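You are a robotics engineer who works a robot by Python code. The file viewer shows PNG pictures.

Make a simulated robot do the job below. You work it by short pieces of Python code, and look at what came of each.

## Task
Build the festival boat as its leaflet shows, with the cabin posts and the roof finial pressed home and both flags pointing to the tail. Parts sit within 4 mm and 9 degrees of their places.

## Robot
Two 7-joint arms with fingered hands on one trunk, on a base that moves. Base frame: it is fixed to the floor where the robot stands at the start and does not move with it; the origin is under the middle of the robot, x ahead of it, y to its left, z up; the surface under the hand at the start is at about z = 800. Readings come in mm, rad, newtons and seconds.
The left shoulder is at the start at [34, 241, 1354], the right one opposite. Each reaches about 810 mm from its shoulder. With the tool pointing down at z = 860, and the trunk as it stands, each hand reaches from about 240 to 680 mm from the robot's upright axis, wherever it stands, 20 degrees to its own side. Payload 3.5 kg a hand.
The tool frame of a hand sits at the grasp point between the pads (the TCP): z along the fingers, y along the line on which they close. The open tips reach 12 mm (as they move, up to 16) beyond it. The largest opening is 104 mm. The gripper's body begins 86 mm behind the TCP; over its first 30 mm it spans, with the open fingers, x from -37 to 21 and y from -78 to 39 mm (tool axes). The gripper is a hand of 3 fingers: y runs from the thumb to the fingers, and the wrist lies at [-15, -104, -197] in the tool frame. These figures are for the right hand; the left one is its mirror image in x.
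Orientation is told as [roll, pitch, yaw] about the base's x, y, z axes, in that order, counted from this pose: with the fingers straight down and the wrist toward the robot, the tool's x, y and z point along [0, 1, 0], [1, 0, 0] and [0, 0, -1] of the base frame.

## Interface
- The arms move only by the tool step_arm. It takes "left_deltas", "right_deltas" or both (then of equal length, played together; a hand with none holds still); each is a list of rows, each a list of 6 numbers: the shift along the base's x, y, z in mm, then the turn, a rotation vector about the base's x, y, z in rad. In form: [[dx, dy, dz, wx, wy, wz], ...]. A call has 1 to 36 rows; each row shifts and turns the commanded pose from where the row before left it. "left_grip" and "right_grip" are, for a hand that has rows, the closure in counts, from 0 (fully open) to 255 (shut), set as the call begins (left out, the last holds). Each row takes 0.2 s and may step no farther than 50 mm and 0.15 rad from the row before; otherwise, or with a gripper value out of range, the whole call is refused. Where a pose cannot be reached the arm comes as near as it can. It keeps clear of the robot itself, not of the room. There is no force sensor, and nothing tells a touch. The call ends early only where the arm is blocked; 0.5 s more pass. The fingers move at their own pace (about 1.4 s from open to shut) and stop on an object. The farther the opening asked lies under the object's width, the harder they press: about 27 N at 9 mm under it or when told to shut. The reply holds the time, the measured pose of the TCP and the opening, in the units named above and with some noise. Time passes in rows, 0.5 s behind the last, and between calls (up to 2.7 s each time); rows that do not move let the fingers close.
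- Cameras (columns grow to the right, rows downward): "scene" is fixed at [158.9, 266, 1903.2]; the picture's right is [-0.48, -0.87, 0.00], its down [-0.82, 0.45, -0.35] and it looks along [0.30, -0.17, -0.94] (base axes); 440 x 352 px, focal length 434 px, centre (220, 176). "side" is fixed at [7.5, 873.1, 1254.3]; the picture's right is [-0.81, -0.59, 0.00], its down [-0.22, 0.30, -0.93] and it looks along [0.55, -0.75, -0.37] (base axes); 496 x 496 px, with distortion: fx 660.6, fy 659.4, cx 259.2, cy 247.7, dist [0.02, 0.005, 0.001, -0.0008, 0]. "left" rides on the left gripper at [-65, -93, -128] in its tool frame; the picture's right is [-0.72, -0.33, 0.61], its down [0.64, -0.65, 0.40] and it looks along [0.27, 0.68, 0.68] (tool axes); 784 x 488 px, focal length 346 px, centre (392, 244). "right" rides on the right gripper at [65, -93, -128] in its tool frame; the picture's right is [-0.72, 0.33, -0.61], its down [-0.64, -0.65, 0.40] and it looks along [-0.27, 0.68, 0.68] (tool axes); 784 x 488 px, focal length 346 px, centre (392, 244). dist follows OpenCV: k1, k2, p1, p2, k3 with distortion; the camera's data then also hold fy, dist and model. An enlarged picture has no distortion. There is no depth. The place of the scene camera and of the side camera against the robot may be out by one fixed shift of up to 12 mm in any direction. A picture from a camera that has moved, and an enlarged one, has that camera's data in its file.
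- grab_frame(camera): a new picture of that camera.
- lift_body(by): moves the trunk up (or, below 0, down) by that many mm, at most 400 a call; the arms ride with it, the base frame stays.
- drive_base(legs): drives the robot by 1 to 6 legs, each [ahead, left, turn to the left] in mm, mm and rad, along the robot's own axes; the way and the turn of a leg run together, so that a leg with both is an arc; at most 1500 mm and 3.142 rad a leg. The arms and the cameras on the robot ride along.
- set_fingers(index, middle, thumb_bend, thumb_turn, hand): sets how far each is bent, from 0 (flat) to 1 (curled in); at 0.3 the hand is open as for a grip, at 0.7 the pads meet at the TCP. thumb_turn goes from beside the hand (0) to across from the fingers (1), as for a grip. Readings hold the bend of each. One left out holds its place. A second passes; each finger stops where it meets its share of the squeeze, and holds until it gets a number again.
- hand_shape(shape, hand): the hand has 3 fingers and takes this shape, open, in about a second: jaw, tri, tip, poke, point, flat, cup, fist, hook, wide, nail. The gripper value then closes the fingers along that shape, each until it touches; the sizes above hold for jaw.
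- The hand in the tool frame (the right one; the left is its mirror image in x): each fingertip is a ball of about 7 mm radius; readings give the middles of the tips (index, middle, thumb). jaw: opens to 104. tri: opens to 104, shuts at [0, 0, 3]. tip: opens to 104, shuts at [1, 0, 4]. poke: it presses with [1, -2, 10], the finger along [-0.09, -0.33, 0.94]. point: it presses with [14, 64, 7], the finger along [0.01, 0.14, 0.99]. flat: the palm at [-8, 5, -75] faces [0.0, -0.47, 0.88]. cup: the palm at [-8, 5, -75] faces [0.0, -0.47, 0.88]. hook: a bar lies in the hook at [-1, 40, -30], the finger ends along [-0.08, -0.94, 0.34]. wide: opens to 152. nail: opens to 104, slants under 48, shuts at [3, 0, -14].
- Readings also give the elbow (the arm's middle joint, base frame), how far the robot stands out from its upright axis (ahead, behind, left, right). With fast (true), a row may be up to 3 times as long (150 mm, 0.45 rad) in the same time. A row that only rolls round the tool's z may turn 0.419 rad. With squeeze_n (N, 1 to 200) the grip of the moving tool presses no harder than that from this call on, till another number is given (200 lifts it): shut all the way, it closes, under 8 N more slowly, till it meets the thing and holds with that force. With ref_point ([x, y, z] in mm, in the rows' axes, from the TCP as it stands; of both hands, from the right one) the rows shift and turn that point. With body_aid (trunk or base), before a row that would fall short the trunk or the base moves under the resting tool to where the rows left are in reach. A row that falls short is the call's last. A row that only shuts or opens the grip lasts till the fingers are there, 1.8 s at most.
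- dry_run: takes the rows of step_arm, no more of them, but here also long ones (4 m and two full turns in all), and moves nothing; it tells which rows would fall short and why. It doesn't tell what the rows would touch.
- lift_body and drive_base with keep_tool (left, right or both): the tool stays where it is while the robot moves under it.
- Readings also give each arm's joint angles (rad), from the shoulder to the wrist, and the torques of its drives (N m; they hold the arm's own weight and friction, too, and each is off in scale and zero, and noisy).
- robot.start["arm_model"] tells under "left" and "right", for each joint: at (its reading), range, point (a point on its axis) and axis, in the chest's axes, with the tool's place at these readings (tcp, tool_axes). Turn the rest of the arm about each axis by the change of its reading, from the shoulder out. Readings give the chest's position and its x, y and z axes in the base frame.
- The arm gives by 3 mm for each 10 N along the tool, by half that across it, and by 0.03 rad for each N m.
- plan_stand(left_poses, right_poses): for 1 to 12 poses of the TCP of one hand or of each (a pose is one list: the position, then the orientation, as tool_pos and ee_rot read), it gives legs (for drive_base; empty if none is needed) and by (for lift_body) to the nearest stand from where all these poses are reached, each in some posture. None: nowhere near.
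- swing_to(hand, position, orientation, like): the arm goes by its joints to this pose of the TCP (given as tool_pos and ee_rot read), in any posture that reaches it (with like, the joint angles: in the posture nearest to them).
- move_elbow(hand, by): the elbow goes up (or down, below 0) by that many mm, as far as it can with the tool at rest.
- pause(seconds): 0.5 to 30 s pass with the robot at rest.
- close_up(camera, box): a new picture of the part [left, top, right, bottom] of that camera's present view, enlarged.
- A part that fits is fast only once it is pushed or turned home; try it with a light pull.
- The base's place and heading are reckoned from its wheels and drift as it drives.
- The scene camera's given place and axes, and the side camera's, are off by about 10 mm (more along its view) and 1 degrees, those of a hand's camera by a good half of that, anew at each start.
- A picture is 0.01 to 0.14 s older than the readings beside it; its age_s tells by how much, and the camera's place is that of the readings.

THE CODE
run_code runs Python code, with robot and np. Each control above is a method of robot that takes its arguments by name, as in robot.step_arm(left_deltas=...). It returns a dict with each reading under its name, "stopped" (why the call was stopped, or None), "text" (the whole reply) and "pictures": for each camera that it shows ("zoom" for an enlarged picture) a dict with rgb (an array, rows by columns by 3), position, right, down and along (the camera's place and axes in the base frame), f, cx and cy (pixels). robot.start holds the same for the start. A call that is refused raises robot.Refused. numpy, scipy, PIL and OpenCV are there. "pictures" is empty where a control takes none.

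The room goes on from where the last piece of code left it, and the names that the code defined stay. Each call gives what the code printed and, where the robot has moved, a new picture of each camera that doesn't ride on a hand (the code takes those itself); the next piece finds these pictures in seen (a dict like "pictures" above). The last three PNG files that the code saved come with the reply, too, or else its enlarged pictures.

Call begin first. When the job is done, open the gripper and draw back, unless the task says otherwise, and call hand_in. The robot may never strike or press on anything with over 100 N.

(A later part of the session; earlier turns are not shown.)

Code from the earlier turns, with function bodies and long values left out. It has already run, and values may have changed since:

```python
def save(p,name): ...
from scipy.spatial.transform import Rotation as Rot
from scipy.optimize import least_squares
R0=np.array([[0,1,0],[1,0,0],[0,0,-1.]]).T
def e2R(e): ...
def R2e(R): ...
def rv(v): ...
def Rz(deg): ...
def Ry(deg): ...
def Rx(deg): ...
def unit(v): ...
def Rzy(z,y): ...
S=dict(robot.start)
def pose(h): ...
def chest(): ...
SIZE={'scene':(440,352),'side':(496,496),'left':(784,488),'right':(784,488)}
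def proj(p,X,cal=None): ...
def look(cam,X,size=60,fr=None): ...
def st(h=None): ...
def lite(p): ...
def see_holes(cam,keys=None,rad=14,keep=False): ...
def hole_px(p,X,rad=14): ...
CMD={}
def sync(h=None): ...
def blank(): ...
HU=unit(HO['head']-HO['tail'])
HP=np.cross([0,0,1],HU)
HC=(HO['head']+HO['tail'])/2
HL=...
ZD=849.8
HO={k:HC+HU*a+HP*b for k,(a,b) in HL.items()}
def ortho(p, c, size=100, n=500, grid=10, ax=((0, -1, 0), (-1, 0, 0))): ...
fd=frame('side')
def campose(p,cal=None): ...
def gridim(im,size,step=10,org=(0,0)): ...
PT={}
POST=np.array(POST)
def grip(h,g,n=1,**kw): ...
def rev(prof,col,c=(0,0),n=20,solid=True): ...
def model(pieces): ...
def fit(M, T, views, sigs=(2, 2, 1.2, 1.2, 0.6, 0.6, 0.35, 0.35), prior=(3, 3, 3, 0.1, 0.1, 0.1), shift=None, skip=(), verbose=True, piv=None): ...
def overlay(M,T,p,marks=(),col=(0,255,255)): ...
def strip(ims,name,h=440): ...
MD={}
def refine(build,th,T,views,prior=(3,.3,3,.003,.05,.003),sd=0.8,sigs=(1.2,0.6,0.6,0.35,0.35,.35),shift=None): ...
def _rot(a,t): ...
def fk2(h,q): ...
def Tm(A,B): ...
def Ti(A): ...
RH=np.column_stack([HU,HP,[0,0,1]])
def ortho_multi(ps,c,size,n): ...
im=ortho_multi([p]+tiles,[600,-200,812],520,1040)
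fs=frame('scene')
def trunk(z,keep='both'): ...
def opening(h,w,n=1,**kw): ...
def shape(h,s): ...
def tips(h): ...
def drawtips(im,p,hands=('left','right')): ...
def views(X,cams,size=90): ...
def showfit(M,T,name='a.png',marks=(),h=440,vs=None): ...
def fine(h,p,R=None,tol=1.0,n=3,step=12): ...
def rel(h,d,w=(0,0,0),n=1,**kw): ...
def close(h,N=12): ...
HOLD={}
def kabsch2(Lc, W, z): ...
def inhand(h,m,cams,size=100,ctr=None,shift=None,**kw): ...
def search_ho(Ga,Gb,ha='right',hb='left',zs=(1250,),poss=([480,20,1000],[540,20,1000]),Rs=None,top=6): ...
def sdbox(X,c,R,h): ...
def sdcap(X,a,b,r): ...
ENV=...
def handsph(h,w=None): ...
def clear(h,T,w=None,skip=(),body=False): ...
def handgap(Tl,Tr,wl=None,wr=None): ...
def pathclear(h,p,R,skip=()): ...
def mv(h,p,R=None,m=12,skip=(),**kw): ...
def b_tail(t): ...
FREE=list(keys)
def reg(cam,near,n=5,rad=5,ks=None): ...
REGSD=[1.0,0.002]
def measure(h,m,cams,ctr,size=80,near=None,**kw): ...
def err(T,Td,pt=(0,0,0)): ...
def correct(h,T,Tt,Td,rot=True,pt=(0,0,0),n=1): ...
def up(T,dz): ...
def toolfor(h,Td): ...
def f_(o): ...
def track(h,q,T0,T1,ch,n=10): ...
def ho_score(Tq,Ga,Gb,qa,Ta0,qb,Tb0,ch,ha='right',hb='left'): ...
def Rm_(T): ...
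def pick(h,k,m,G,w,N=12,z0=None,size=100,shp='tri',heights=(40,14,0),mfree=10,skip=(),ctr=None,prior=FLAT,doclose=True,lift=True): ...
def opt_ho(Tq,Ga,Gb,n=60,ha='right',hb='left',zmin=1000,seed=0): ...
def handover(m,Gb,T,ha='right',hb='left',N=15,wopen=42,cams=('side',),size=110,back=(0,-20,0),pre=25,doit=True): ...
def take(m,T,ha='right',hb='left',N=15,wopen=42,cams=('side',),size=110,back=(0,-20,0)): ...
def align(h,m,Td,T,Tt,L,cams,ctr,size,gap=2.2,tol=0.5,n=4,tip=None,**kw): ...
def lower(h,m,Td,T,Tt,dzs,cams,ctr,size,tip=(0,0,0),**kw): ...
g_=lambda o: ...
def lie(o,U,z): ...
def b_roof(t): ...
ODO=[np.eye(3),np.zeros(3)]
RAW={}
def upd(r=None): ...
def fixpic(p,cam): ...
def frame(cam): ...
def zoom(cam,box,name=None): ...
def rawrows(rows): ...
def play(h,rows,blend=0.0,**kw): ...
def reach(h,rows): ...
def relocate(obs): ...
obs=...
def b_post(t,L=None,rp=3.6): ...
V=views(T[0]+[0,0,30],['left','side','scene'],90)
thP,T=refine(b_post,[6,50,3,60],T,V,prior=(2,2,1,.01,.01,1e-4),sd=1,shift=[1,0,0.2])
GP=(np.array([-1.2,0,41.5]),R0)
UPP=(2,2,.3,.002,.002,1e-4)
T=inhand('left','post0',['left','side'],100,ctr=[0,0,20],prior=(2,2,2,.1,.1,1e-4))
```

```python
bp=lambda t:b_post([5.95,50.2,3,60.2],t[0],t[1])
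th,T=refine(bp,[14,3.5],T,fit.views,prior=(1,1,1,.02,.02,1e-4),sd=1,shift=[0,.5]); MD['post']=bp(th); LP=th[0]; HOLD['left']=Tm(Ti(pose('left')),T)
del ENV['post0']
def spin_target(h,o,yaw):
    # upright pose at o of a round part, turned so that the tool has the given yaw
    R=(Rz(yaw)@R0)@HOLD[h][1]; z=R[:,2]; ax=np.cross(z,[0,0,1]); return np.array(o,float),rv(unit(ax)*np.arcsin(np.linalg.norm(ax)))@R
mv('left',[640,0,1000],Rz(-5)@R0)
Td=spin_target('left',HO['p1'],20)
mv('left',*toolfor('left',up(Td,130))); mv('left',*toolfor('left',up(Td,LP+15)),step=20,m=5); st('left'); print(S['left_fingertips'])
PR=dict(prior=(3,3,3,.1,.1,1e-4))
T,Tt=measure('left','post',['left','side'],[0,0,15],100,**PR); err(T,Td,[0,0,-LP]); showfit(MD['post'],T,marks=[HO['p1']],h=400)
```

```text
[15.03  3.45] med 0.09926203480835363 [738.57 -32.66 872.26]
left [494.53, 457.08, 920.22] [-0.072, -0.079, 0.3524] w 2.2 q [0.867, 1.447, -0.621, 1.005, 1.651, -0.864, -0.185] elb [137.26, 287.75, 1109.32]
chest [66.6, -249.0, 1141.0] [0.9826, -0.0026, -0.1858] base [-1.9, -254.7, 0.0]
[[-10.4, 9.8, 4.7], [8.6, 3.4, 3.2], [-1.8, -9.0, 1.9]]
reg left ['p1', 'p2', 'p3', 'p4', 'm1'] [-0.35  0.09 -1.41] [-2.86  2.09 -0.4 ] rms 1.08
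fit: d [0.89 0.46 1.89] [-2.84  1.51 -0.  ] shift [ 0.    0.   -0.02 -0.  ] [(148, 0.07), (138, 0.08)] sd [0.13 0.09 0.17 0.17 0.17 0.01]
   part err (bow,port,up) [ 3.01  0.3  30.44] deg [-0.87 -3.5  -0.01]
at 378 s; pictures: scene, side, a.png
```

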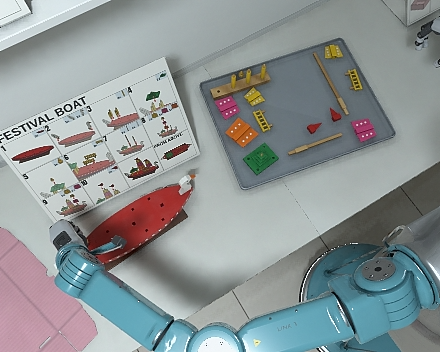

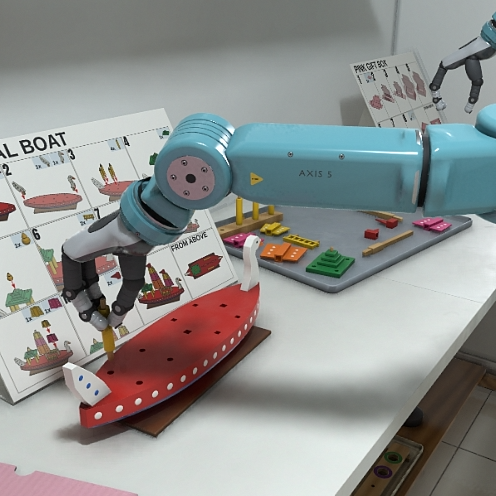

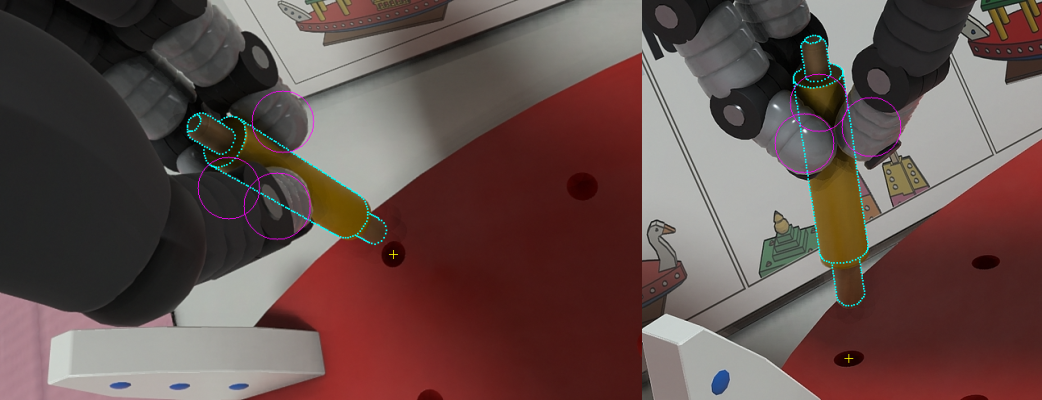

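```python
VERB=[False]
def reg(cam,near,n=5,rad=4,ks=None):
    fr=frame(cam); ks=sorted(ks or FREE,key=lambda k:np.linalg.norm(HO[k]-near)); o=[]
    I=(np.eye(3),np.zeros(3))
    if not ks: return I
    uv=proj(fr,np.array([HO[k] for k in ks])); W,H=SIZE[cam]
    for k,(u,v) in zip(ks,uv):
        if not(5<u<W-5 and 5<v<H-5): continue
        p=look(cam,HO[k],40,fr)
        if p is None: continue
        c=hole_px(p,HO[k],rad)
        if c is not None: o.append((lite(p),k,c))
        if len(o)>=n: break
    if not o: print('reg',cam,'no holes'); return I
    pt=pose(cam)[0]
    def mk(x): Rm=rv(x[3:]); return Rm,pt-Rm@pt+x[:3]
    def solve(o):
        def res(x): return np.r_[np.ravel([(proj({**p,'D':mk(x)},HO[k])-c)*np.linalg.norm(HO[k]-p['position'])/p['f']/0.05 for p,k,c in o]),x[:3]/REGSD[0],x[3:]/REGSD[1]]
        s=least_squares(res,np.zeros(6),x_scale=[1,1,1,.002,.002,.002]); return s,np.sqrt(np.mean(s.fun[:-6]**2))*0.05
    s,rms=solve(o)
    while rms>0.07 and len(o)>2:
        c=[(solve(o[:i]+o[i+1:]),i) for i in range(len(o))]; (s,rms),i=min(c,key=lambda a:a[0][0].cost); o=o[:i]+o[i+1:]
    if VERB[0] or rms>0.07 or len(o)<3 or np.linalg.norm(s.x[:3])>2.5: print('reg',cam,[k for _,k,_ in o],s.x[:3],s.x[3:]*1000,'rms',round(rms,2))
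    return mk(s.x)
FREE.remove('p1'); cams=['left','side']; PR=dict(prior=(3,3,3,.1,.1,1e-4),verbose=False)
T,Tt=measure('left','post',cams,[0,0,15],100,**PR); Td=spin_target('left',HO['p1'],20); err(T,Td,[0,0,-LP])
T,Tt,ok=align('left','post',Td,T,Tt,LP,cams,[0,0,15],100,**PR)
if ok: T,Tt,ok=lower('left','post',Td,T,Tt,[LP-4,LP-8],cams,[0,0,20],100,tip=[0,0,-LP],**PR)
showfit(MD['post'],T,h=400); print(ok,S['left_fingertips'],Ti(HOLD['left'])[0])
```

```text
part err (bow,port,up) [ 3.02  0.31 30.44] deg [-0.84 -3.52 -0.16]
   part err (bow,port,up) [ 0.26 -0.09 16.74] deg [0.07 0.15 0.19]
   part err (bow,port,up) [-0.26  0.33 12.32] deg [ 0.07 -0.05  0.27]
   part err (bow,port,up) [0.43 0.24 6.51] deg [ 0.22 -0.    0.21]
True [[-10.4, 9.8, 4.7], [8.6, 3.4, 3.2], [-1.8, -9.0, 1.9]] [-2.32  3.37 39.95]
at 380 s; pictures: scene, side, a.png
```

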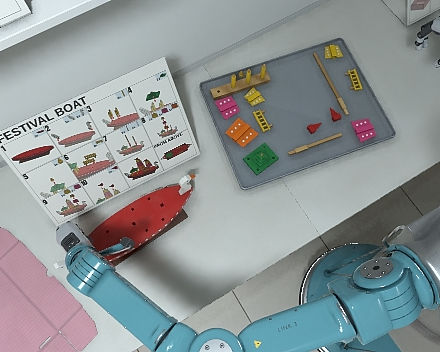

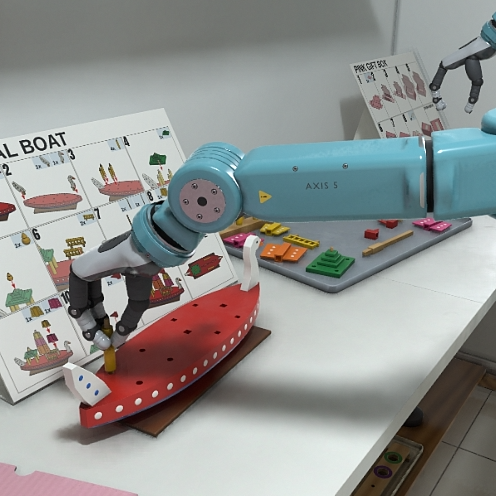

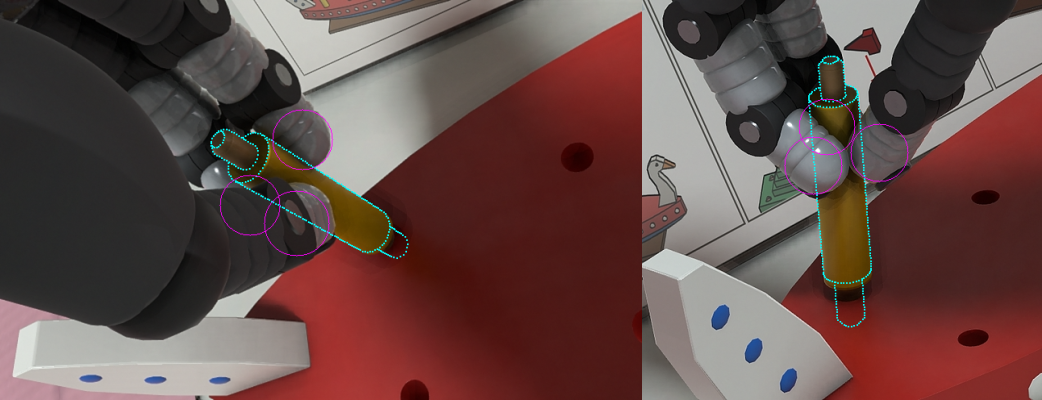

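```python
z0=CMD['left'][0][2]; e0=(T[0]-Td[0])[2]
for i in range(6):
    rel('left',[0,0,-2],n=2)
    T,Tt=measure('left','post',cams,[0,0,25],100,**PR); e,a=err(T,Td); print('cmd',round(e0+CMD['left'][0][2]-z0,1),'tool',round(Tt[0][2]-Td[0][2],1),'hold',Ti(HOLD['left'])[0],S['left_joint torques'])
    if e[2]<0.6 and e0+CMD['left'][0][2]-z0<-3: break
showfit(MD['post'],T,h=400)
```

```text
part err (bow,port,up) [-0.22 -0.35  5.28] deg [ 0.65 -0.09  0.21]
cmd 4.5 tool 46.0 hold [-2.18  3.21 40.72] [5.44, 12.09, 6.19, 0.54, 0.16, 0.7, 0.08]
   part err (bow,port,up) [-0.24 -0.36  3.12] deg [ 0.49 -0.7   0.04]
cmd 2.5 tool 42.5 hold [-3.84  2.02 39.47] [6.38, 11.36, 6.71, -0.3, 0.05, 0.57, -0.05]
   part err (bow,port,up) [-0.27 -0.33  2.1 ] deg [ 0.07 -0.96  0.05]
cmd 0.5 tool 40.0 hold [-3.36  2.69 37.97] [5.43, 10.94, 6.13, 0.37, 0.09, 0.59, 0.0]
   part err (bow,port,up) [0.07 0.02 1.92] deg [-0.01 -0.32  0.25]
cmd -1.5 tool 39.9 hold [-3.16  1.67 37.95] [4.11, 10.93, 4.71, 0.05, -0.13, 0.21, -0.09]
   part err (bow,port,up) [0.04 0.05 1.94] deg [ 0.11 -0.18  0.24]
cmd -3.5 tool 39.6 hold [-3.48  2.01 37.66] [3.09, 9.65, 4.0, -0.5, -0.15, -0.06, -0.14]
   part err (bow,port,up) [0.09 0.04 1.94] deg [ 0.   -0.39  0.27]
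cmd -5.5 tool 40.6 hold [-3.2   0.71 38.64] [2.79, 8.95, 2.93, -0.27, -0.32, -0.3, -0.15]
at 385 s; pictures: scene, side, a.png
```

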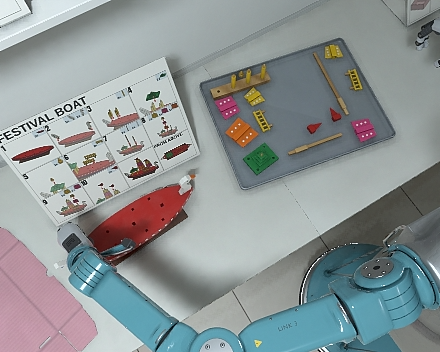

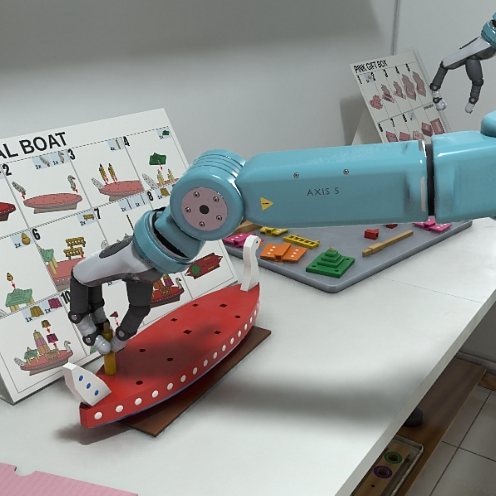

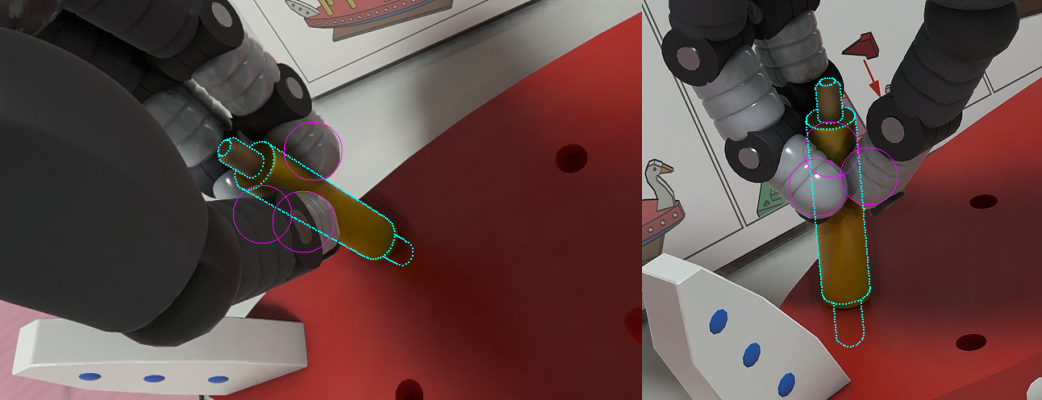

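```python
def torq(h,n=4):
    o=[]
    for i in range(n): upd(robot.pause(seconds=0.5)); o.append(S[h+'_joint torques'])
    return np.mean(o,0)
def force(h,t0,t1=None):
    t1=np.array(S[h+'_joint torques']) if t1 is None else t1; c,C=chest(); P,Rt,ps,As=fk2(h,S[h+'_joint angles'])
    J=np.cross(As,P-ps)/1000; w=1/np.array([.4,.4,.3,.3,.1,.1,.1])
    return -C@np.linalg.lstsq(J*w[:,None],(t1-t0)*w,rcond=None)[0]
t0=np.array([5.9,11.7,6.45,0.15,0.1,0.63,0.0]); print(force('left',t0,torq('left')))
for i in range(6):
    rel('left',[0,0,-2],n=2)
    T,Tt=measure('left','post',cams,[0,0,25],100,**PR); e,a=err(T,Td); F=force('left',t0); print('cmd',round(e0+CMD['left'][0][2]-z0,1),'tool',round(Tt[0][2]-Td[0][2],1),'F',F)
    if e[2]<0.7 or F[2]>35 or Tt[0][2]-Td[0][2]<30: break
showfit(MD['post'],T,h=400)
```

```text
[-0.32 -1.46  8.51]
   part err (bow,port,up) [0.06 0.03 1.9 ] deg [ 0.02 -0.34  0.29]
cmd -7.5 tool 39.3 F [-0.64 -2.19 11.89]
   part err (bow,port,up) [0.05 0.04 1.89] deg [ 0.03 -0.36  0.25]
cmd -9.5 tool 40.7 F [-0.85 -2.51 14.95]
   part err (bow,port,up) [0.05 0.04 1.88] deg [-0.21 -0.33  0.28]
cmd -11.5 tool 38.9 F [-1.85 -1.7  16.8 ]
   part err (bow,port,up) [-0.05  0.17  1.75] deg [-0.46 -0.27  0.26]
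cmd -13.5 tool 33.4 F [-4.53 -4.1  10.14]
   part err (bow,port,up) [0.02 0.09 1.78] deg [-0.42 -0.31  0.29]
cmd -15.5 tool 32.3 F [-2.42 -2.3  11.3 ]
   part err (bow,port,up) [-0.1   0.21  1.79] deg [-0.25 -0.05  0.32]
cmd -17.5 tool 31.6 F [-2.59 -2.42 12.19]
at 391 s; pictures: scene, side, a.png
```

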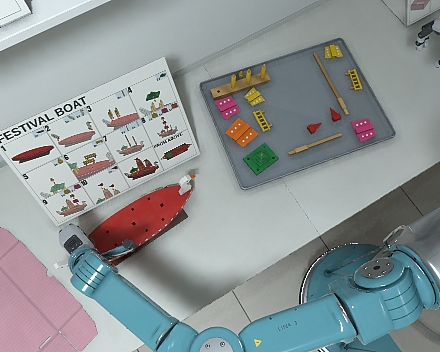

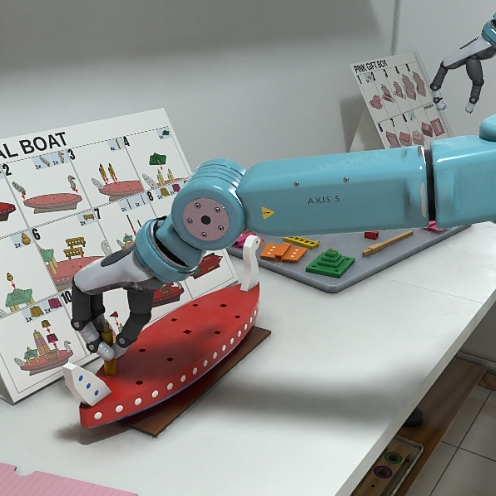

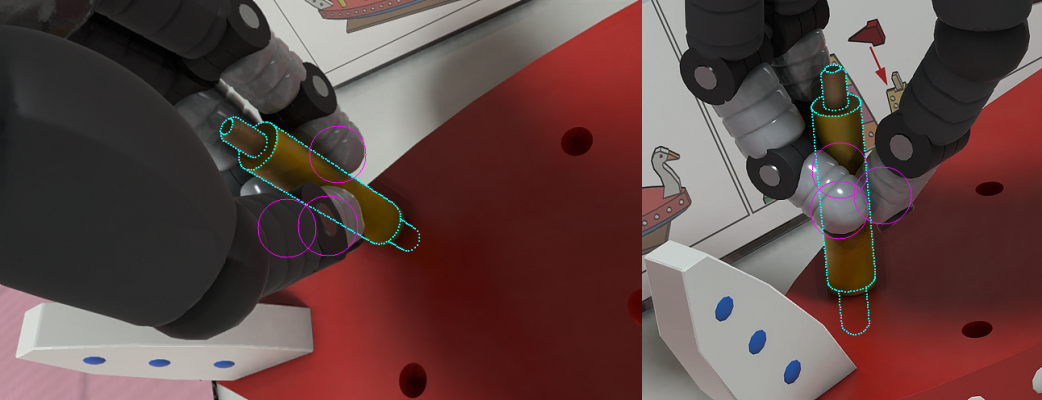

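```python
p,R=pose('left'); print(p-CMD['left'][0],np.degrees(Rot.from_matrix(R@CMD['left'][1].T).as_rotvec()),S['left_fingertips'],S['chest position'])
rel('left',[0,0,8],n=4); print(force('left',t0)); opening('left',30,2); rel('left',[0,0,45],n=5)
mv('left',HO['p1']+[-10,-10,125],Rz(20)@R0,m=5)
ims=[]
for shp in ['poke','fist']:
    shape('left',shp); grip('left',255 if shp=='fist' else 0,2) if shp=='fist' else None
    print(shp,S['left_fingertips'],S['left_bend']); ims.append(look('side',pose('left')[0]+[0,0,20],150,fd)); ims[-1]=drawtips(ims[-1]['rgb'].copy(),ims[-1])
shape('left','tri'); grip('left',255,2,squeeze_n=200); print(S['left_fingertips']); v=look('side',pose('left')[0]+[0,0,20],150,fd); ims.append(drawtips(v['rgb'].copy(),v))
strip(ims,'a.png',440)
```

```text
[-0.8  -0.4   8.74] [ 0.2  -0.78  0.27] [[-9.7, 9.6, 4.4], [9.8, -0.5, 1.3], [-0.8, -6.8, 1.6]] [65.2, -250.1, 1141.1]
[-1.96 -2.89  3.48]
left err [ 3.28 -0.27  1.62] [ 0.2  -0.05  0.13] deg
poke [[-1.8, 3.1, 4.0], [8.9, -3.2, -43.0], [-12.8, 1.0, -36.1]] [0.7, 0.9, 1.0, 0.91]
fist [[-4.9, -6.0, -57.1], [9.0, -6.8, -56.8], [-19.7, 18.1, -18.4]] [1.0, 1.0, 0.85, 0.84]
[[-8.1, 1.5, 4.4], [8.4, 1.6, 3.6], [-0.2, -3.9, 1.8]]
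at 405 s; pictures: scene, side, a.png
```

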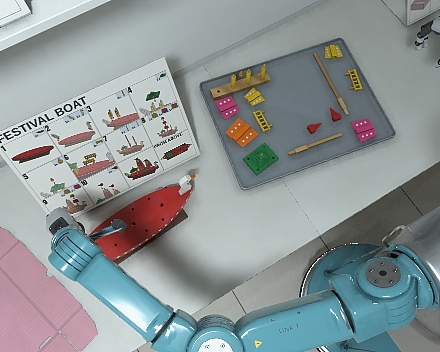

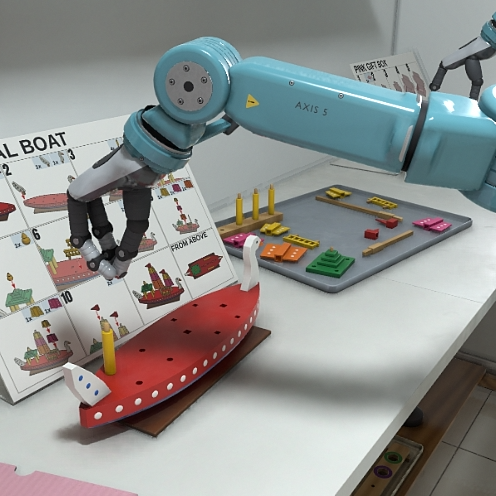

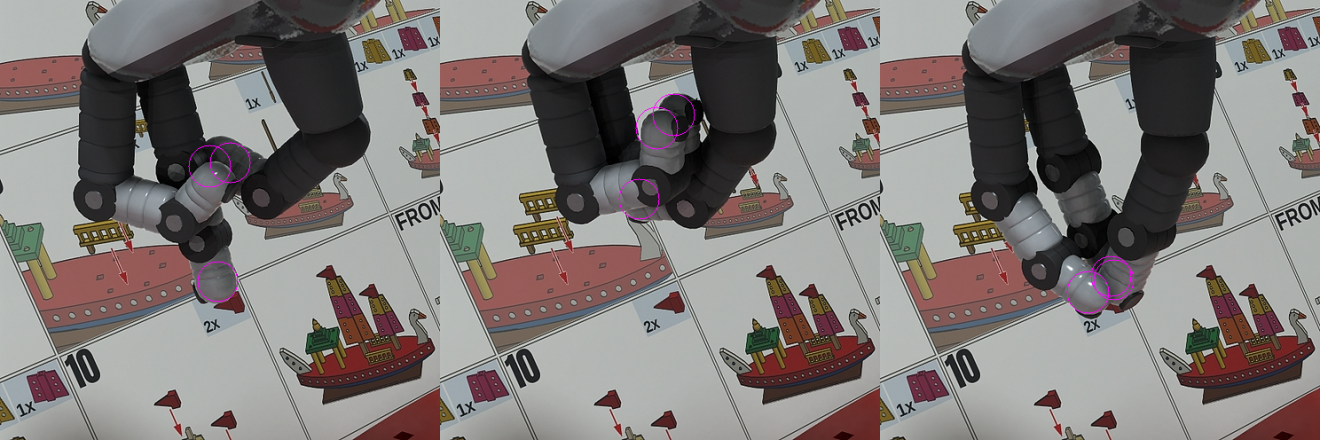

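```python
def postz(k,T0=None,cams=('side','left')):
    T0=T0 or (HO[k]+[0,0,1],np.eye(3)); V=views(HO[k]+[0,0,22],cams,70); V=[v for v in V if v is not None]
    for v in V:
        if v['cam'] in('left','right'): v['D']=reg(v['cam'],HO[k],n=4)
    T=fit(MD['post0'],T0,V,prior=(.5,.5,2,.01,.01,1e-4),verbose=False,shift=[0.1]*len(V)); postz.T=T
    return T[0][2]-ZD
def press(h,top,R,zfun,goal=0.6,Fmax=45,step=3,first=0,pocket=(0,-0.5,0),nmax=14):
    p=np.array(top,float)-R@np.array(pocket)
    fine(h,p+[0,0,25],R); fine(h,p+[0,0,14],R,tol=0.8); t0=torq(h,3); d=0; log=[]
    rel(h,[0,0,-6-first],n=4+int(first/2)); d=first
    for i in range(nmax):
        F=force(h,t0); z=zfun(); q=pose(h)[0]; print(' depth',d,'F',F.round(0),'z',round(z,2),'tool',(q-p).round(1))
        if z<goal or F[2]>Fmax or np.linalg.norm((q-p)[:2])>5: break
        rel(h,[0,0,-step],n=2); d+=step
    press.tips=S[h+'_fingertips']; press.im=[v['rgb'] for v in fit.views]
    rel(h,[0,0,d+8],n=int(d/4)+2); rel(h,[0,0,20],n=2); return zfun()
print(postz('p1'))
z=press('left',HO['p1']+[0,0,62],Rz(20)@R0,lambda:postz('p1')); print(z,press.tips); strip(press.im+[overlay(MD['post0'],postz.T,fit.views[0])],'a.png',400)
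```

```text
1.8616822635783592
 depth 0 F [-1. -1.  2.] z 1.76 tool [0.6 0.  8.9]
 depth 3 F [-1.  0.  5.] z 1.82 tool [-0.5  0.   8.2]
 depth 6 F [-1.  1.  8.] z 1.71 tool [-0.7 -0.2  7.9]
 depth 9 F [-3. -1. 16.] z 1.81 tool [-0.2 -0.2  7.7]
 depth 12 F [-4. -1. 17.] z 1.83 tool [0.3 0.  7.7]
 depth 15 F [-3. -1. 22.] z 1.86 tool [-0.4  0.   7.4]
 depth 18 F [-2. -1. 24.] z 1.84 tool [-0.9 -0.6  6.4]
 depth 21 F [-2. -1. 28.] z 1.78 tool [-1.2 -0.7  6.2]
 depth 24 F [-4. -2. 33.] z 1.84 tool [-1.  -0.7  6.1]
 depth 27 F [-4. -2. 36.] z 1.03 tool [-0.4 -0.4  6. ]
 depth 30 F [-5. -3. 41.] z 1.0 tool [-1.2 -0.4  6.9]
 depth 33 F [-6. -4. 47.] z 1.04 tool [-1.2 -0.4  6.7]
reg left ['p2', 'p3', 'm1'] [-3.02 -0.03 -1.02] [-2.23  0.22  5.06] rms 0.04
1.1889583076870167 [[-7.8, 3.2, 4.1], [9.6, 1.6, 2.6], [0.3, 1.7, -0.5]]
at 423 s; pictures: scene, side, a.png
```

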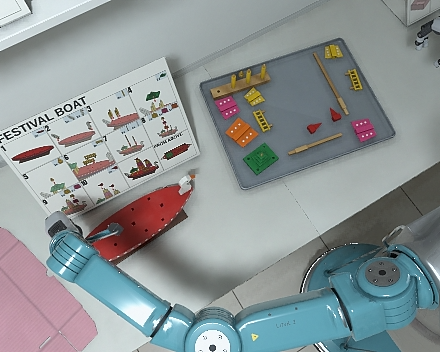

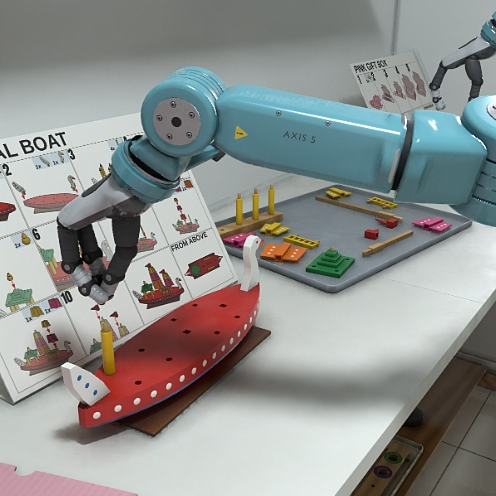

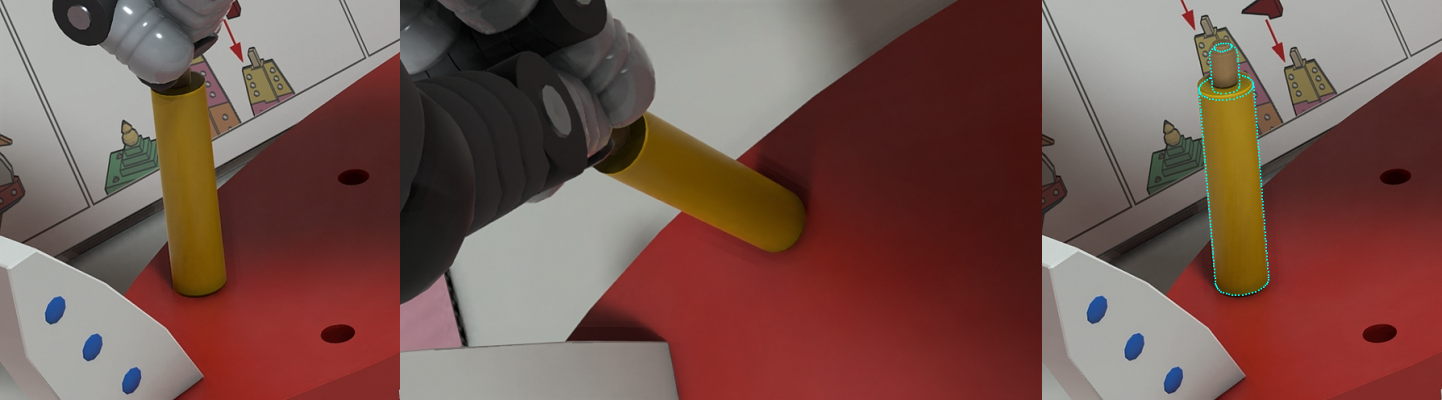

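```python
def sethull(c,ang):
    global HC,HU,HP,RH,HO
    HC=np.array(c,float); HU=np.array([np.cos(ang),np.sin(ang),0]); HP=np.cross([0,0,1],HU); RH=np.column_stack([HU,HP,[0,0,1]]); HO={k:HC+HU*a+HP*b for k,(a,b) in HL.items()}
HC0=HC.copy(); HA0=np.arctan2(HU[1],HU[0])
def hull(cams=('side','scene'),rad=7,apply=True,ks=None):
    o=[]
    for cam in cams:
        fr=fs if cam=='scene' else fd
        for k in ks or FREE:
            p=look(cam,HO[k],40,fr); c=hole_px(p,HO[k],rad) if p is not None else None
            if c is not None: o.append((lite(p),k,c))
    if len(o)<3: print('hull: too few holes',len(o)); return
    a0=np.arctan2(HU[1],HU[0])
    def res(x):
        u=np.array([np.cos(a0+x[2]),np.sin(a0+x[2]),0]); v=np.cross([0,0,1],u)
        return np.ravel([(proj(p,HC+[x[0],x[1],0]+u*HL[k][0]+v*HL[k][1])-c)*np.linalg.norm(HO[k]-p['position'])/p['f']/0.1 for p,k,c in o])
    s=least_squares(res,np.zeros(3),loss='soft_l1',x_scale=[1,1,.01]); s=least_squares(res,s.x,loss='cauchy',x_scale=[1,1,.01])
    print('hull moved',s.x[:2],round(np.degrees(s.x[2]),2),'deg; n',len(o),'med',round(np.median(np.abs(s.fun))*0.1,2))
    if apply: sethull(HC+[s.x[0],s.x[1],0],a0+s.x[2])
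hull(); print(HC-HC0,HO['p1'])
V=views(HO['p1']+[0,0,25],['side','left'],75); V[1]['D']=reg('left',HO['p1'])
T=fit(MD['post0'],(HO['p1']+[0,0,1],np.eye(3)),V,prior=(1,1,2,.02,.02,1e-4)); print(T[0]-HO['p1'],T[1][:,2])
showfit(MD['post0'],T,h=496)
```

```text
hull moved [0.63 0.36] -0.33 deg; n 16 med 0.03
[0.63 0.36 0.  ] [498.81 456.69 849.8 ]
fit: d [ 0.1  -0.06  0.77] [-0.14  0.25 -0.  ] shift  [(141, 0.07), (139, 0.08)] sd [0.07 0.08 0.15 0.23 0.22 0.01]
[-0.07 -0.16  1.77] [0. 0. 1.]
at 423 s; pictures: a.png
```

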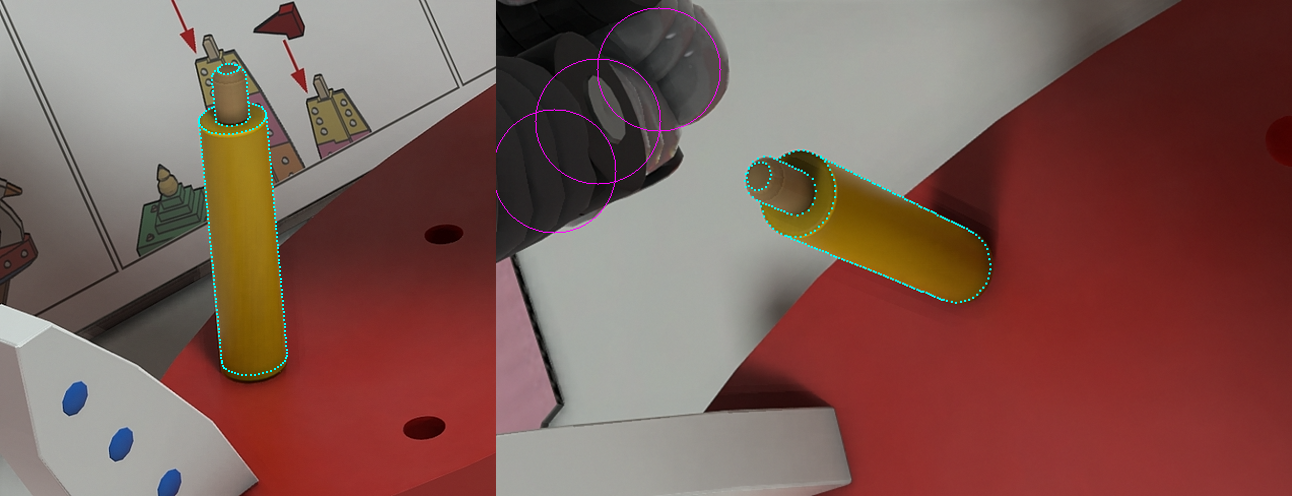

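```python
for k in ['p1']: ENV[k]=(lambda X,k=k:sdcap(X,HO[k],HO[k]+[0,0,56],6))
Rh=Rx(30)@Rzy([1,0,0],[0,1,0]); print(Rh@[-65,-93,-128],Rh@[15,-104,-197])
mv('left',[400,430,1000],Rz(20)@R0)
mv('left',[380,440,950],Rh); mv('left',[370,450,880],Rh); st('left')
v=look('left',HO['p1']+[0,0,10],40); v['D']=reg('left',HO['p1']); print(campose(v)[0])
im=gridim(ortho(v,HO['p1']+[0,0,5],24,600,ax=(np.cross(unit((HO['p1']-campose(v)[0])*[1,1,0]),[0,0,1]),(0,0,-1))),24,2,(0,5))
strip([v['rgb'],im],'a.png',488)
```

```text
[-128.   -113.04    9.79] [-197.    -82.57  -64.99]
Traceback (most recent call last):
  File "code65", line 5, in <module>
    mv('left',[380,440,950],Rh); mv('left',[370,450,880],Rh); st('left')
    ~~^^^^^^^^^^^^^^^^^^^^^^^^^
  File "code38", line 37, in mv
    return go(h,p,R,**kw)
  File "code16", line 20, in go
    if not ok: raise RuntimeError(t)
               ^^^^^^^^^^^^^^^^^^^^^
RuntimeError: left hand would fall short: row 16 (row 16: joint 2, 5 at its end (1 is at the shoulder); short by 3.0 mm and 0.105 rad; another posture of the arm reaches the last pose; with body_aid the robot looks for a place from which the rows are in reach)
at 425 s; pictures: scene, side
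```

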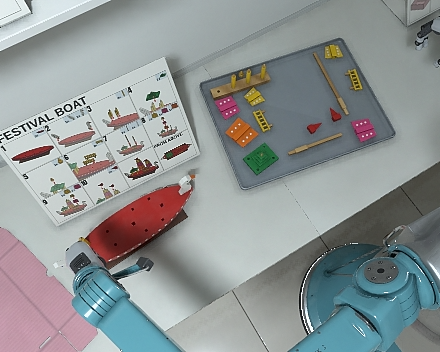

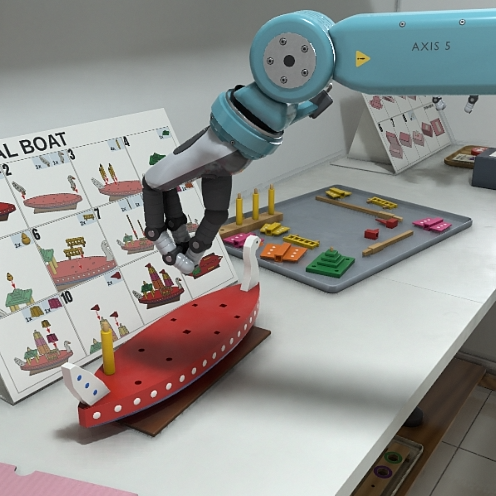

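```python
RL=Rz(10)@Ry(-48)@R0
mv('left',[385,450,930],RL); mv('left',[385,470,862],RL); st('left')
def gapview(cam,X,size=24,n=600):
    v=look(cam,X+[0,0,5],30)
    if cam in('left','right'): v['D']=reg(cam,X)
    return v,gridim(ortho(v,X+[0,0,5],size,n,ax=(np.cross(unit((X-campose(v)[0])*[1,1,0]),[0,0,1]),(0,0,-1))),size,2,(0,5))
v,im=gapview('left',HO['p1']); print(campose(v)[0])
strip([v['rgb'],im],'a.png',488)
```

```text
left [385.55, 471.46, 861.72] [-0.0, -0.84, 0.1734] w 0.3 q [2.827, 2.344, -2.281, 1.168, 2.428, -0.7, -1.604] elb [8.56, 222.05, 961.22]
chest [66.8, -249.0, 1142.1] [0.983, -0.0026, -0.1838] base [-1.9, -254.7, 0.0]
reg left ['m1', 'r3'] [-0.55  0.28  1.28] [-0.19 -1.24  0.27] rms 0.01
[249.21 382.42 880.28]
at 429 s; pictures: scene, side, a.png
```

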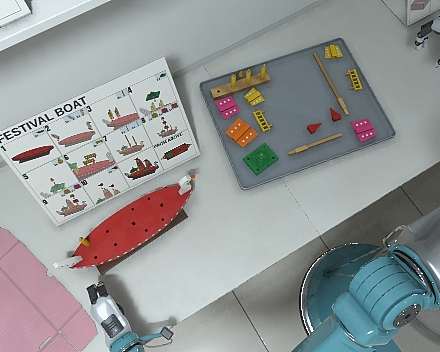

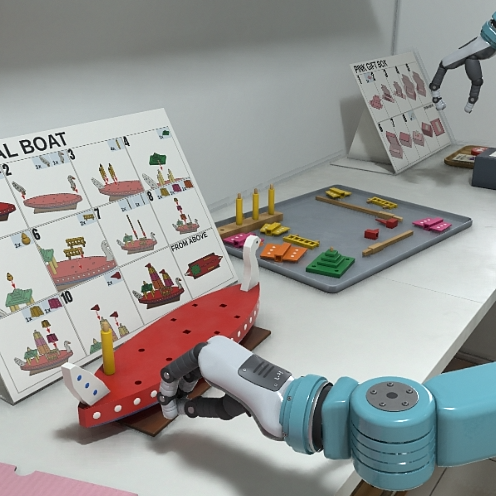

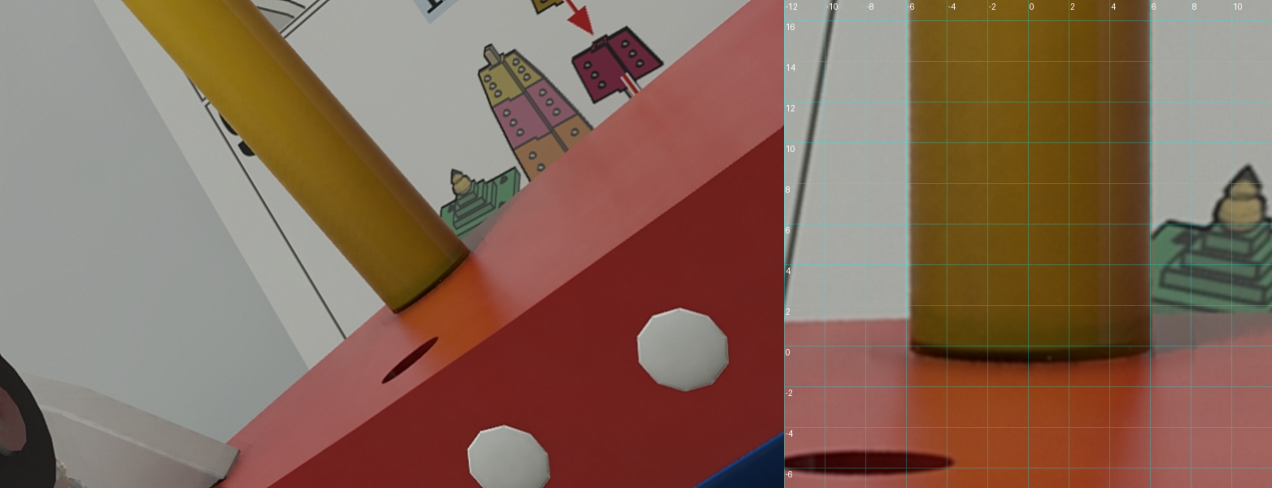

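```python
X=HO['p1']; v=look('left',X+[0,0,32],80); v['D']=reg('left',X)
axs=(np.cross(unit((X-campose(v)[0])*[1,1,0]),[0,0,1]),(0,0,-1))
a=gridim(ortho(v,X+[0,0,32],72,720,ax=axs),72,2,(0,32))
v2=look('side',X+[0,0,32],80,fd); axs=(np.cross(unit((X-campose(v2)[0])*[1,1,0]),[0,0,1]),(0,0,-1))
b=gridim(ortho(v2,X+[0,0,32],72,720,ax=axs),72,2,(0,32))
strip([a[:,:480],b[:,:480]],'a.png',720)
```

```text
reg left ['m1', 'r3'] [-0.6   0.29  1.29] [-0.19 -1.25  0.29] rms 0.01
at 429 s; pictures: a.png
```

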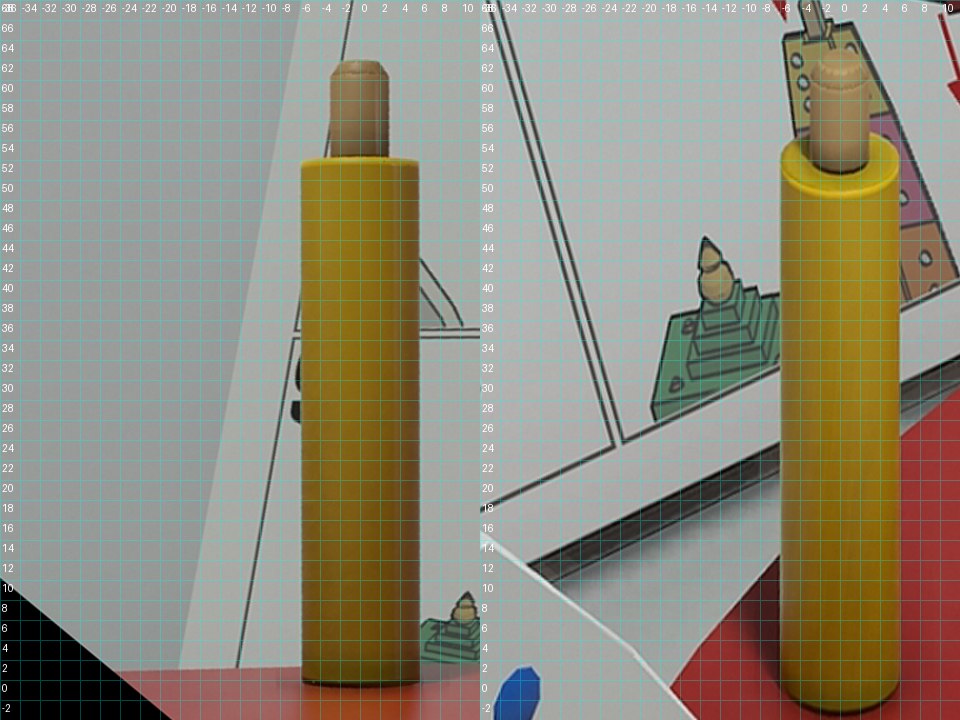

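```python
def b_post(L=None):
    P=[rev([(5.95,0.3),(5.95,52)],'yellow',n=24),rev([(3,52),(3,60.8),(1.9,62)],'wood')]
    if L: P.append(rev([(2.4,-L),(3.45,-L+1.4),(3.45,0.3)],'wood'))
    return model(P)
LP=13.3; MD['post0']=b_post(); MD['post']=b_post(LP)
for i in range(1,4): PT['post%d'%i][0][2]=819.8
GP=(np.array([-1.2,0,43.3]),R0)
mv('left',[385,450,940],RL); mv('left',[420,440,1000],Rz(20)@R0)
opening('left',30)
def pull(k,yaw,N=3,d=6):
    R=Rz(yaw)@R0; p=HO[k]+Rz(yaw)@GP[0]
    mv('left',p+[0,0,45],R,m=3); fine('left',p,R); print('z before',postz(k)); close('left',N); t0=torq('left',3)
    for i in range(2):
        rel('left',[0,0,d/2],n=3); print('z',postz(k),'F',force('left',t0,torq('left',2)),'tool',pose('left')[0]-p)
    im=[overlay(MD['post0'],postz.T,v) for v in fit.views]
    rel('left',[0,0,-d],n=4); opening('left',30,2); rel('left',[0,0,45],n=5); print('z after',postz(k)); strip(im,'a.png',400)
pull('p1',20); hull()
```

```text
z before 0.09903634825923291
left closed 4.9 [[-9.0, 10.9, 3.8], [9.1, 11.0, 3.5], [0.1, -9.1, 3.3]]
z 0.11248060816990346 F [-0.3   1.01 -2.87] tool [-1.96 -0.59  2.02]
z 0.08116849239081603 F [-0.7   0.14 -2.12] tool [-0.76 -0.09  7.52]
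z after 0.11501490927525992
hull moved [-0.   -0.01] -0.0 deg; n 16 med 0.03
at 451 s; pictures: scene, side, a.png
```

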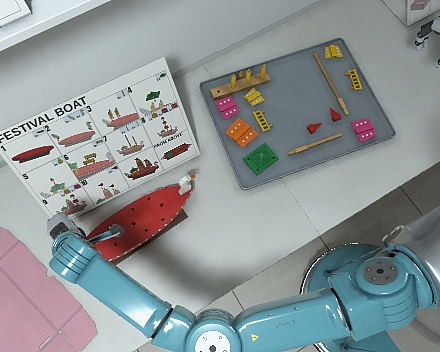

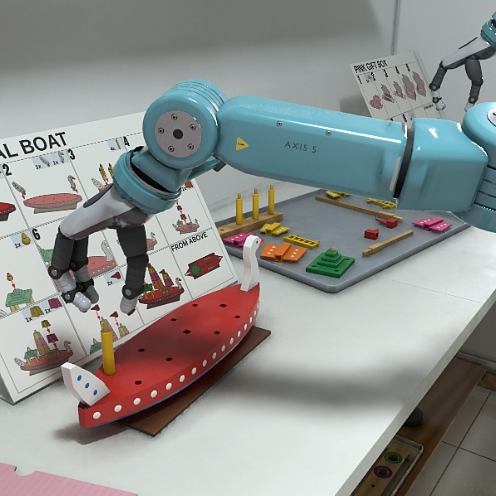

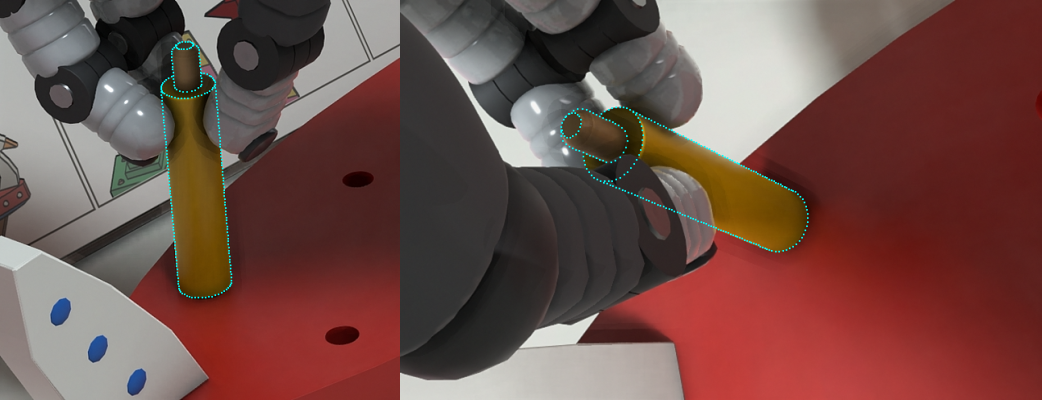

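```python
def bestyaw(k,yaws=range(-10,70,10),w=24):
    o=[(y,clear('left',(HO[k]+Rz(y)@GP[0],Rz(y)@R0),w,skip=(k,))[:2]) for y in yaws]; print(o)
def fetch_post(i,yaw=-10,N=7):
    k='post%d'%i; PT[k]=(PT[k][0],Rz(yaw))
    mv('left',[500,300,1020],Rz(5)@R0); mv('left',[640,PT[k][0][1]+40,990],Rz(yaw)@R0)
    pick('left',k,'post0',GP,28,N=N,size=80,heights=(40,18,0),skip=(k,),prior=UPP,lift=False)
    rel('left',[0,0,10],n=5); rel('left',[0,0,14],n=4); rel('left',[0,0,60],n=4); del ENV[k]
    T=inhand('left','post',['left','side'],100,ctr=[0,0,20],prior=(2,2,2,.1,.1,1e-4)); print(Ti(HOLD['left'])[0],T[1][:,2],S['left_fingertips'])
def set_post(k,yaw):
    mv('left',[620,20,1010],Rz(0)@R0); Td=spin_target('left',HO[k],yaw)
    mv('left',*toolfor('left',up(Td,130))); mv('left',*toolfor('left',up(Td,LP+15)),step=20,m=2)
    FREE.remove(k); cams=['left','side']
    T,Tt=measure('left','post',cams,[0,0,15],100,**PR); Td=spin_target('left',HO[k],yaw); err(T,Td,[0,0,-LP])
    T,Tt,ok=align('left','post',Td,T,Tt,LP,cams,[0,0,15],100,**PR)
    if ok: T,Tt,ok=lower('left','post',Td,T,Tt,[LP-5,3,-3],cams,[0,0,22],100,tip=[0,0,-LP],**PR)
    showfit(MD['post'],T,h=360); print(ok); return ok
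bestyaw('p3'); bestyaw('p2')
fetch_post(1)
ok=set_post('p3',10)
```

```text
[(-10, (32.3, 'hull')), (0, (32.3, 'hull')), (10, (32.3, 'hull')), (20, (30.0, 'p1')), (30, (24.9, 'p1')), (40, (20.0, 'p1')), (50, (15.6, 'p1')), (60, (12.3, 'p1'))]
[(-10, (-4.2, 'p1')), (0, (-1.2, 'p1')), (10, (0.1, 'p1')), (20, (-3.5, 'p1')), (30, (-4.7, 'p1')), (40, (-6.2, 'tail')), (50, (-7.0, 'tail')), (60, (-2.5, 'tail'))]
 at 40 part seen off by [ 0.56 -2.3   0.02] 0.0 deg; edges 168 / 170 tool [ 0.06  0.99 39.92]
 at 18 part seen off by [-0.7  -3.27 -0.12] 0.0 deg; edges 167 / 170 tool [ 1.25 -1.51 18.52]
 at 0 part seen off by [ 1.27 -1.78  0.02] 0.0 deg; edges 168 / 168 tool [-0.75 -2.91 -0.88]
left closed 3.9 [[-9.3, 7.1, 4.3], [9.4, 9.9, 4.6], [-1.2, -9.0, 3.0]]
fit: d [ 0.62 -2.35 -0.08] [-1.59  2.31 -0.  ] shift [ 0.   -0.   -0.55 -0.15] [(138, 0.1), (178, 0.15)] sd [0.36 0.27 0.49 0.16 0.19 0.01]
[-4.43  0.33 42.33] [0.04 0.02 1.  ] [[-9.3, 7.1, 4.3], [9.4, 9.9, 4.6], [0.0, -9.2, 2.8]]
left err [ 2.34  0.48 -2.68] [0.29 0.23 0.08] deg
   part err (bow,port,up) [-2.26 -2.87 29.37] deg [ 0.51  1.27 -0.18]
   part err (bow,port,up) [-0.43  0.09 16.43] deg [-0.37 -0.16  0.19]
   part err (bow,port,up) [ 0.46 -0.33  8.31] deg [-0.37 -0.16  0.09]
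   part err (bow,port,up) [0.01 0.25 3.01] deg [-0.77  0.03  0.11]
   part err (bow,port,up) [-0.18  0.52  0.02] deg [ 0.17 -0.15 -0.05]
True
at 480 s; pictures: scene, side, a.png
```

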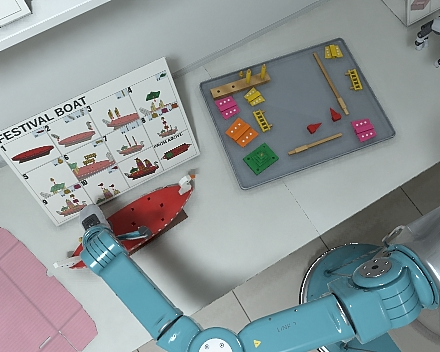

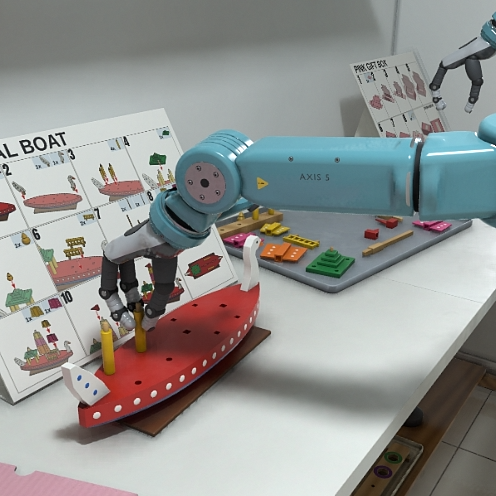

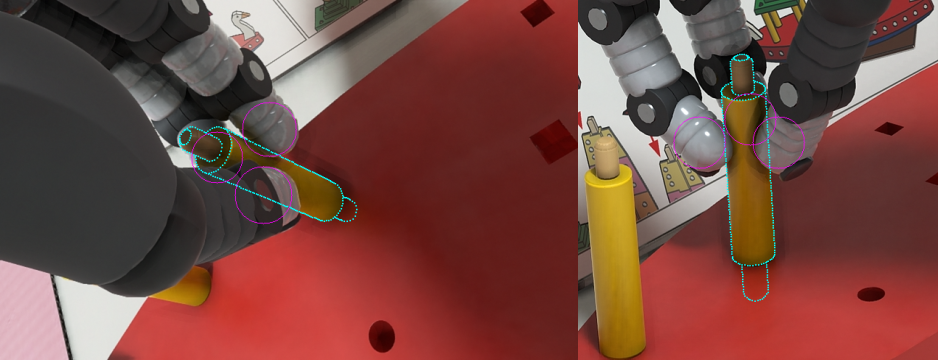

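```python
rel('left',[0,0,3],n=2); opening('left',28,2); rel('left',[0,0,45],n=5)
pull('p3',10)
def press_post(k,yaw,Fmax=28,first=9):
    grip('left',255,2,squeeze_n=200)
    z=press('left',HO[k]+[0,0,62],Rz(yaw)@R0,lambda:postz(k,cams=('side',)),goal=-5,Fmax=Fmax,first=first); opening('left',28); hull()
press_post('p3',10)
pull('p3',10)
```

```text
z before 0.12122101062925594
left closed 5.9 [[-8.7, 10.6, 3.7], [7.8, 9.2, 4.3], [0.1, -10.2, 3.0]]
z 0.1708375983763517 F [-0.43 -0.33 -2.61] tool [-0.77  2.14  1.22]
z 0.16686654377258492 F [-1.11 -0.72 -1.85] tool [-0.97  2.14  5.02]
z after 0.1544320060904738
 depth 9 F [-2. -1. 18.] z 0.43 tool [0.7 1.2 9.1]
 depth 12 F [-4. -1. 23.] z 0.45 tool [0.6 1.1 8.9]
 depth 15 F [-4. -1. 27.] z 0.47 tool [0.8 1.1 8.8]
 depth 18 F [-3. -1. 29.] z 0.84 tool [0.2 0.  8.5]
hull moved [0.83 0.11] -0.24 deg; n 13 med 0.03
left err [-3.16  0.09  0.62] [ 0.01 -0.06  0.11] deg
z before 0.08228178566344013
left closed 4.4 [[-9.1, 8.9, 3.4], [9.4, 11.1, 3.8], [0.0, -10.4, 3.2]]
z 0.18236594847473953 F [-0.6  -1.34 -2.11] tool [-1.66 -0.91  1.02]
z 0.06008155542849636 F [-1.8  -1.48 -2.95] tool [-1.06 -0.21  4.62]
z after -0.016964605159046187
at 528 s; pictures: scene, side, a.png
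```

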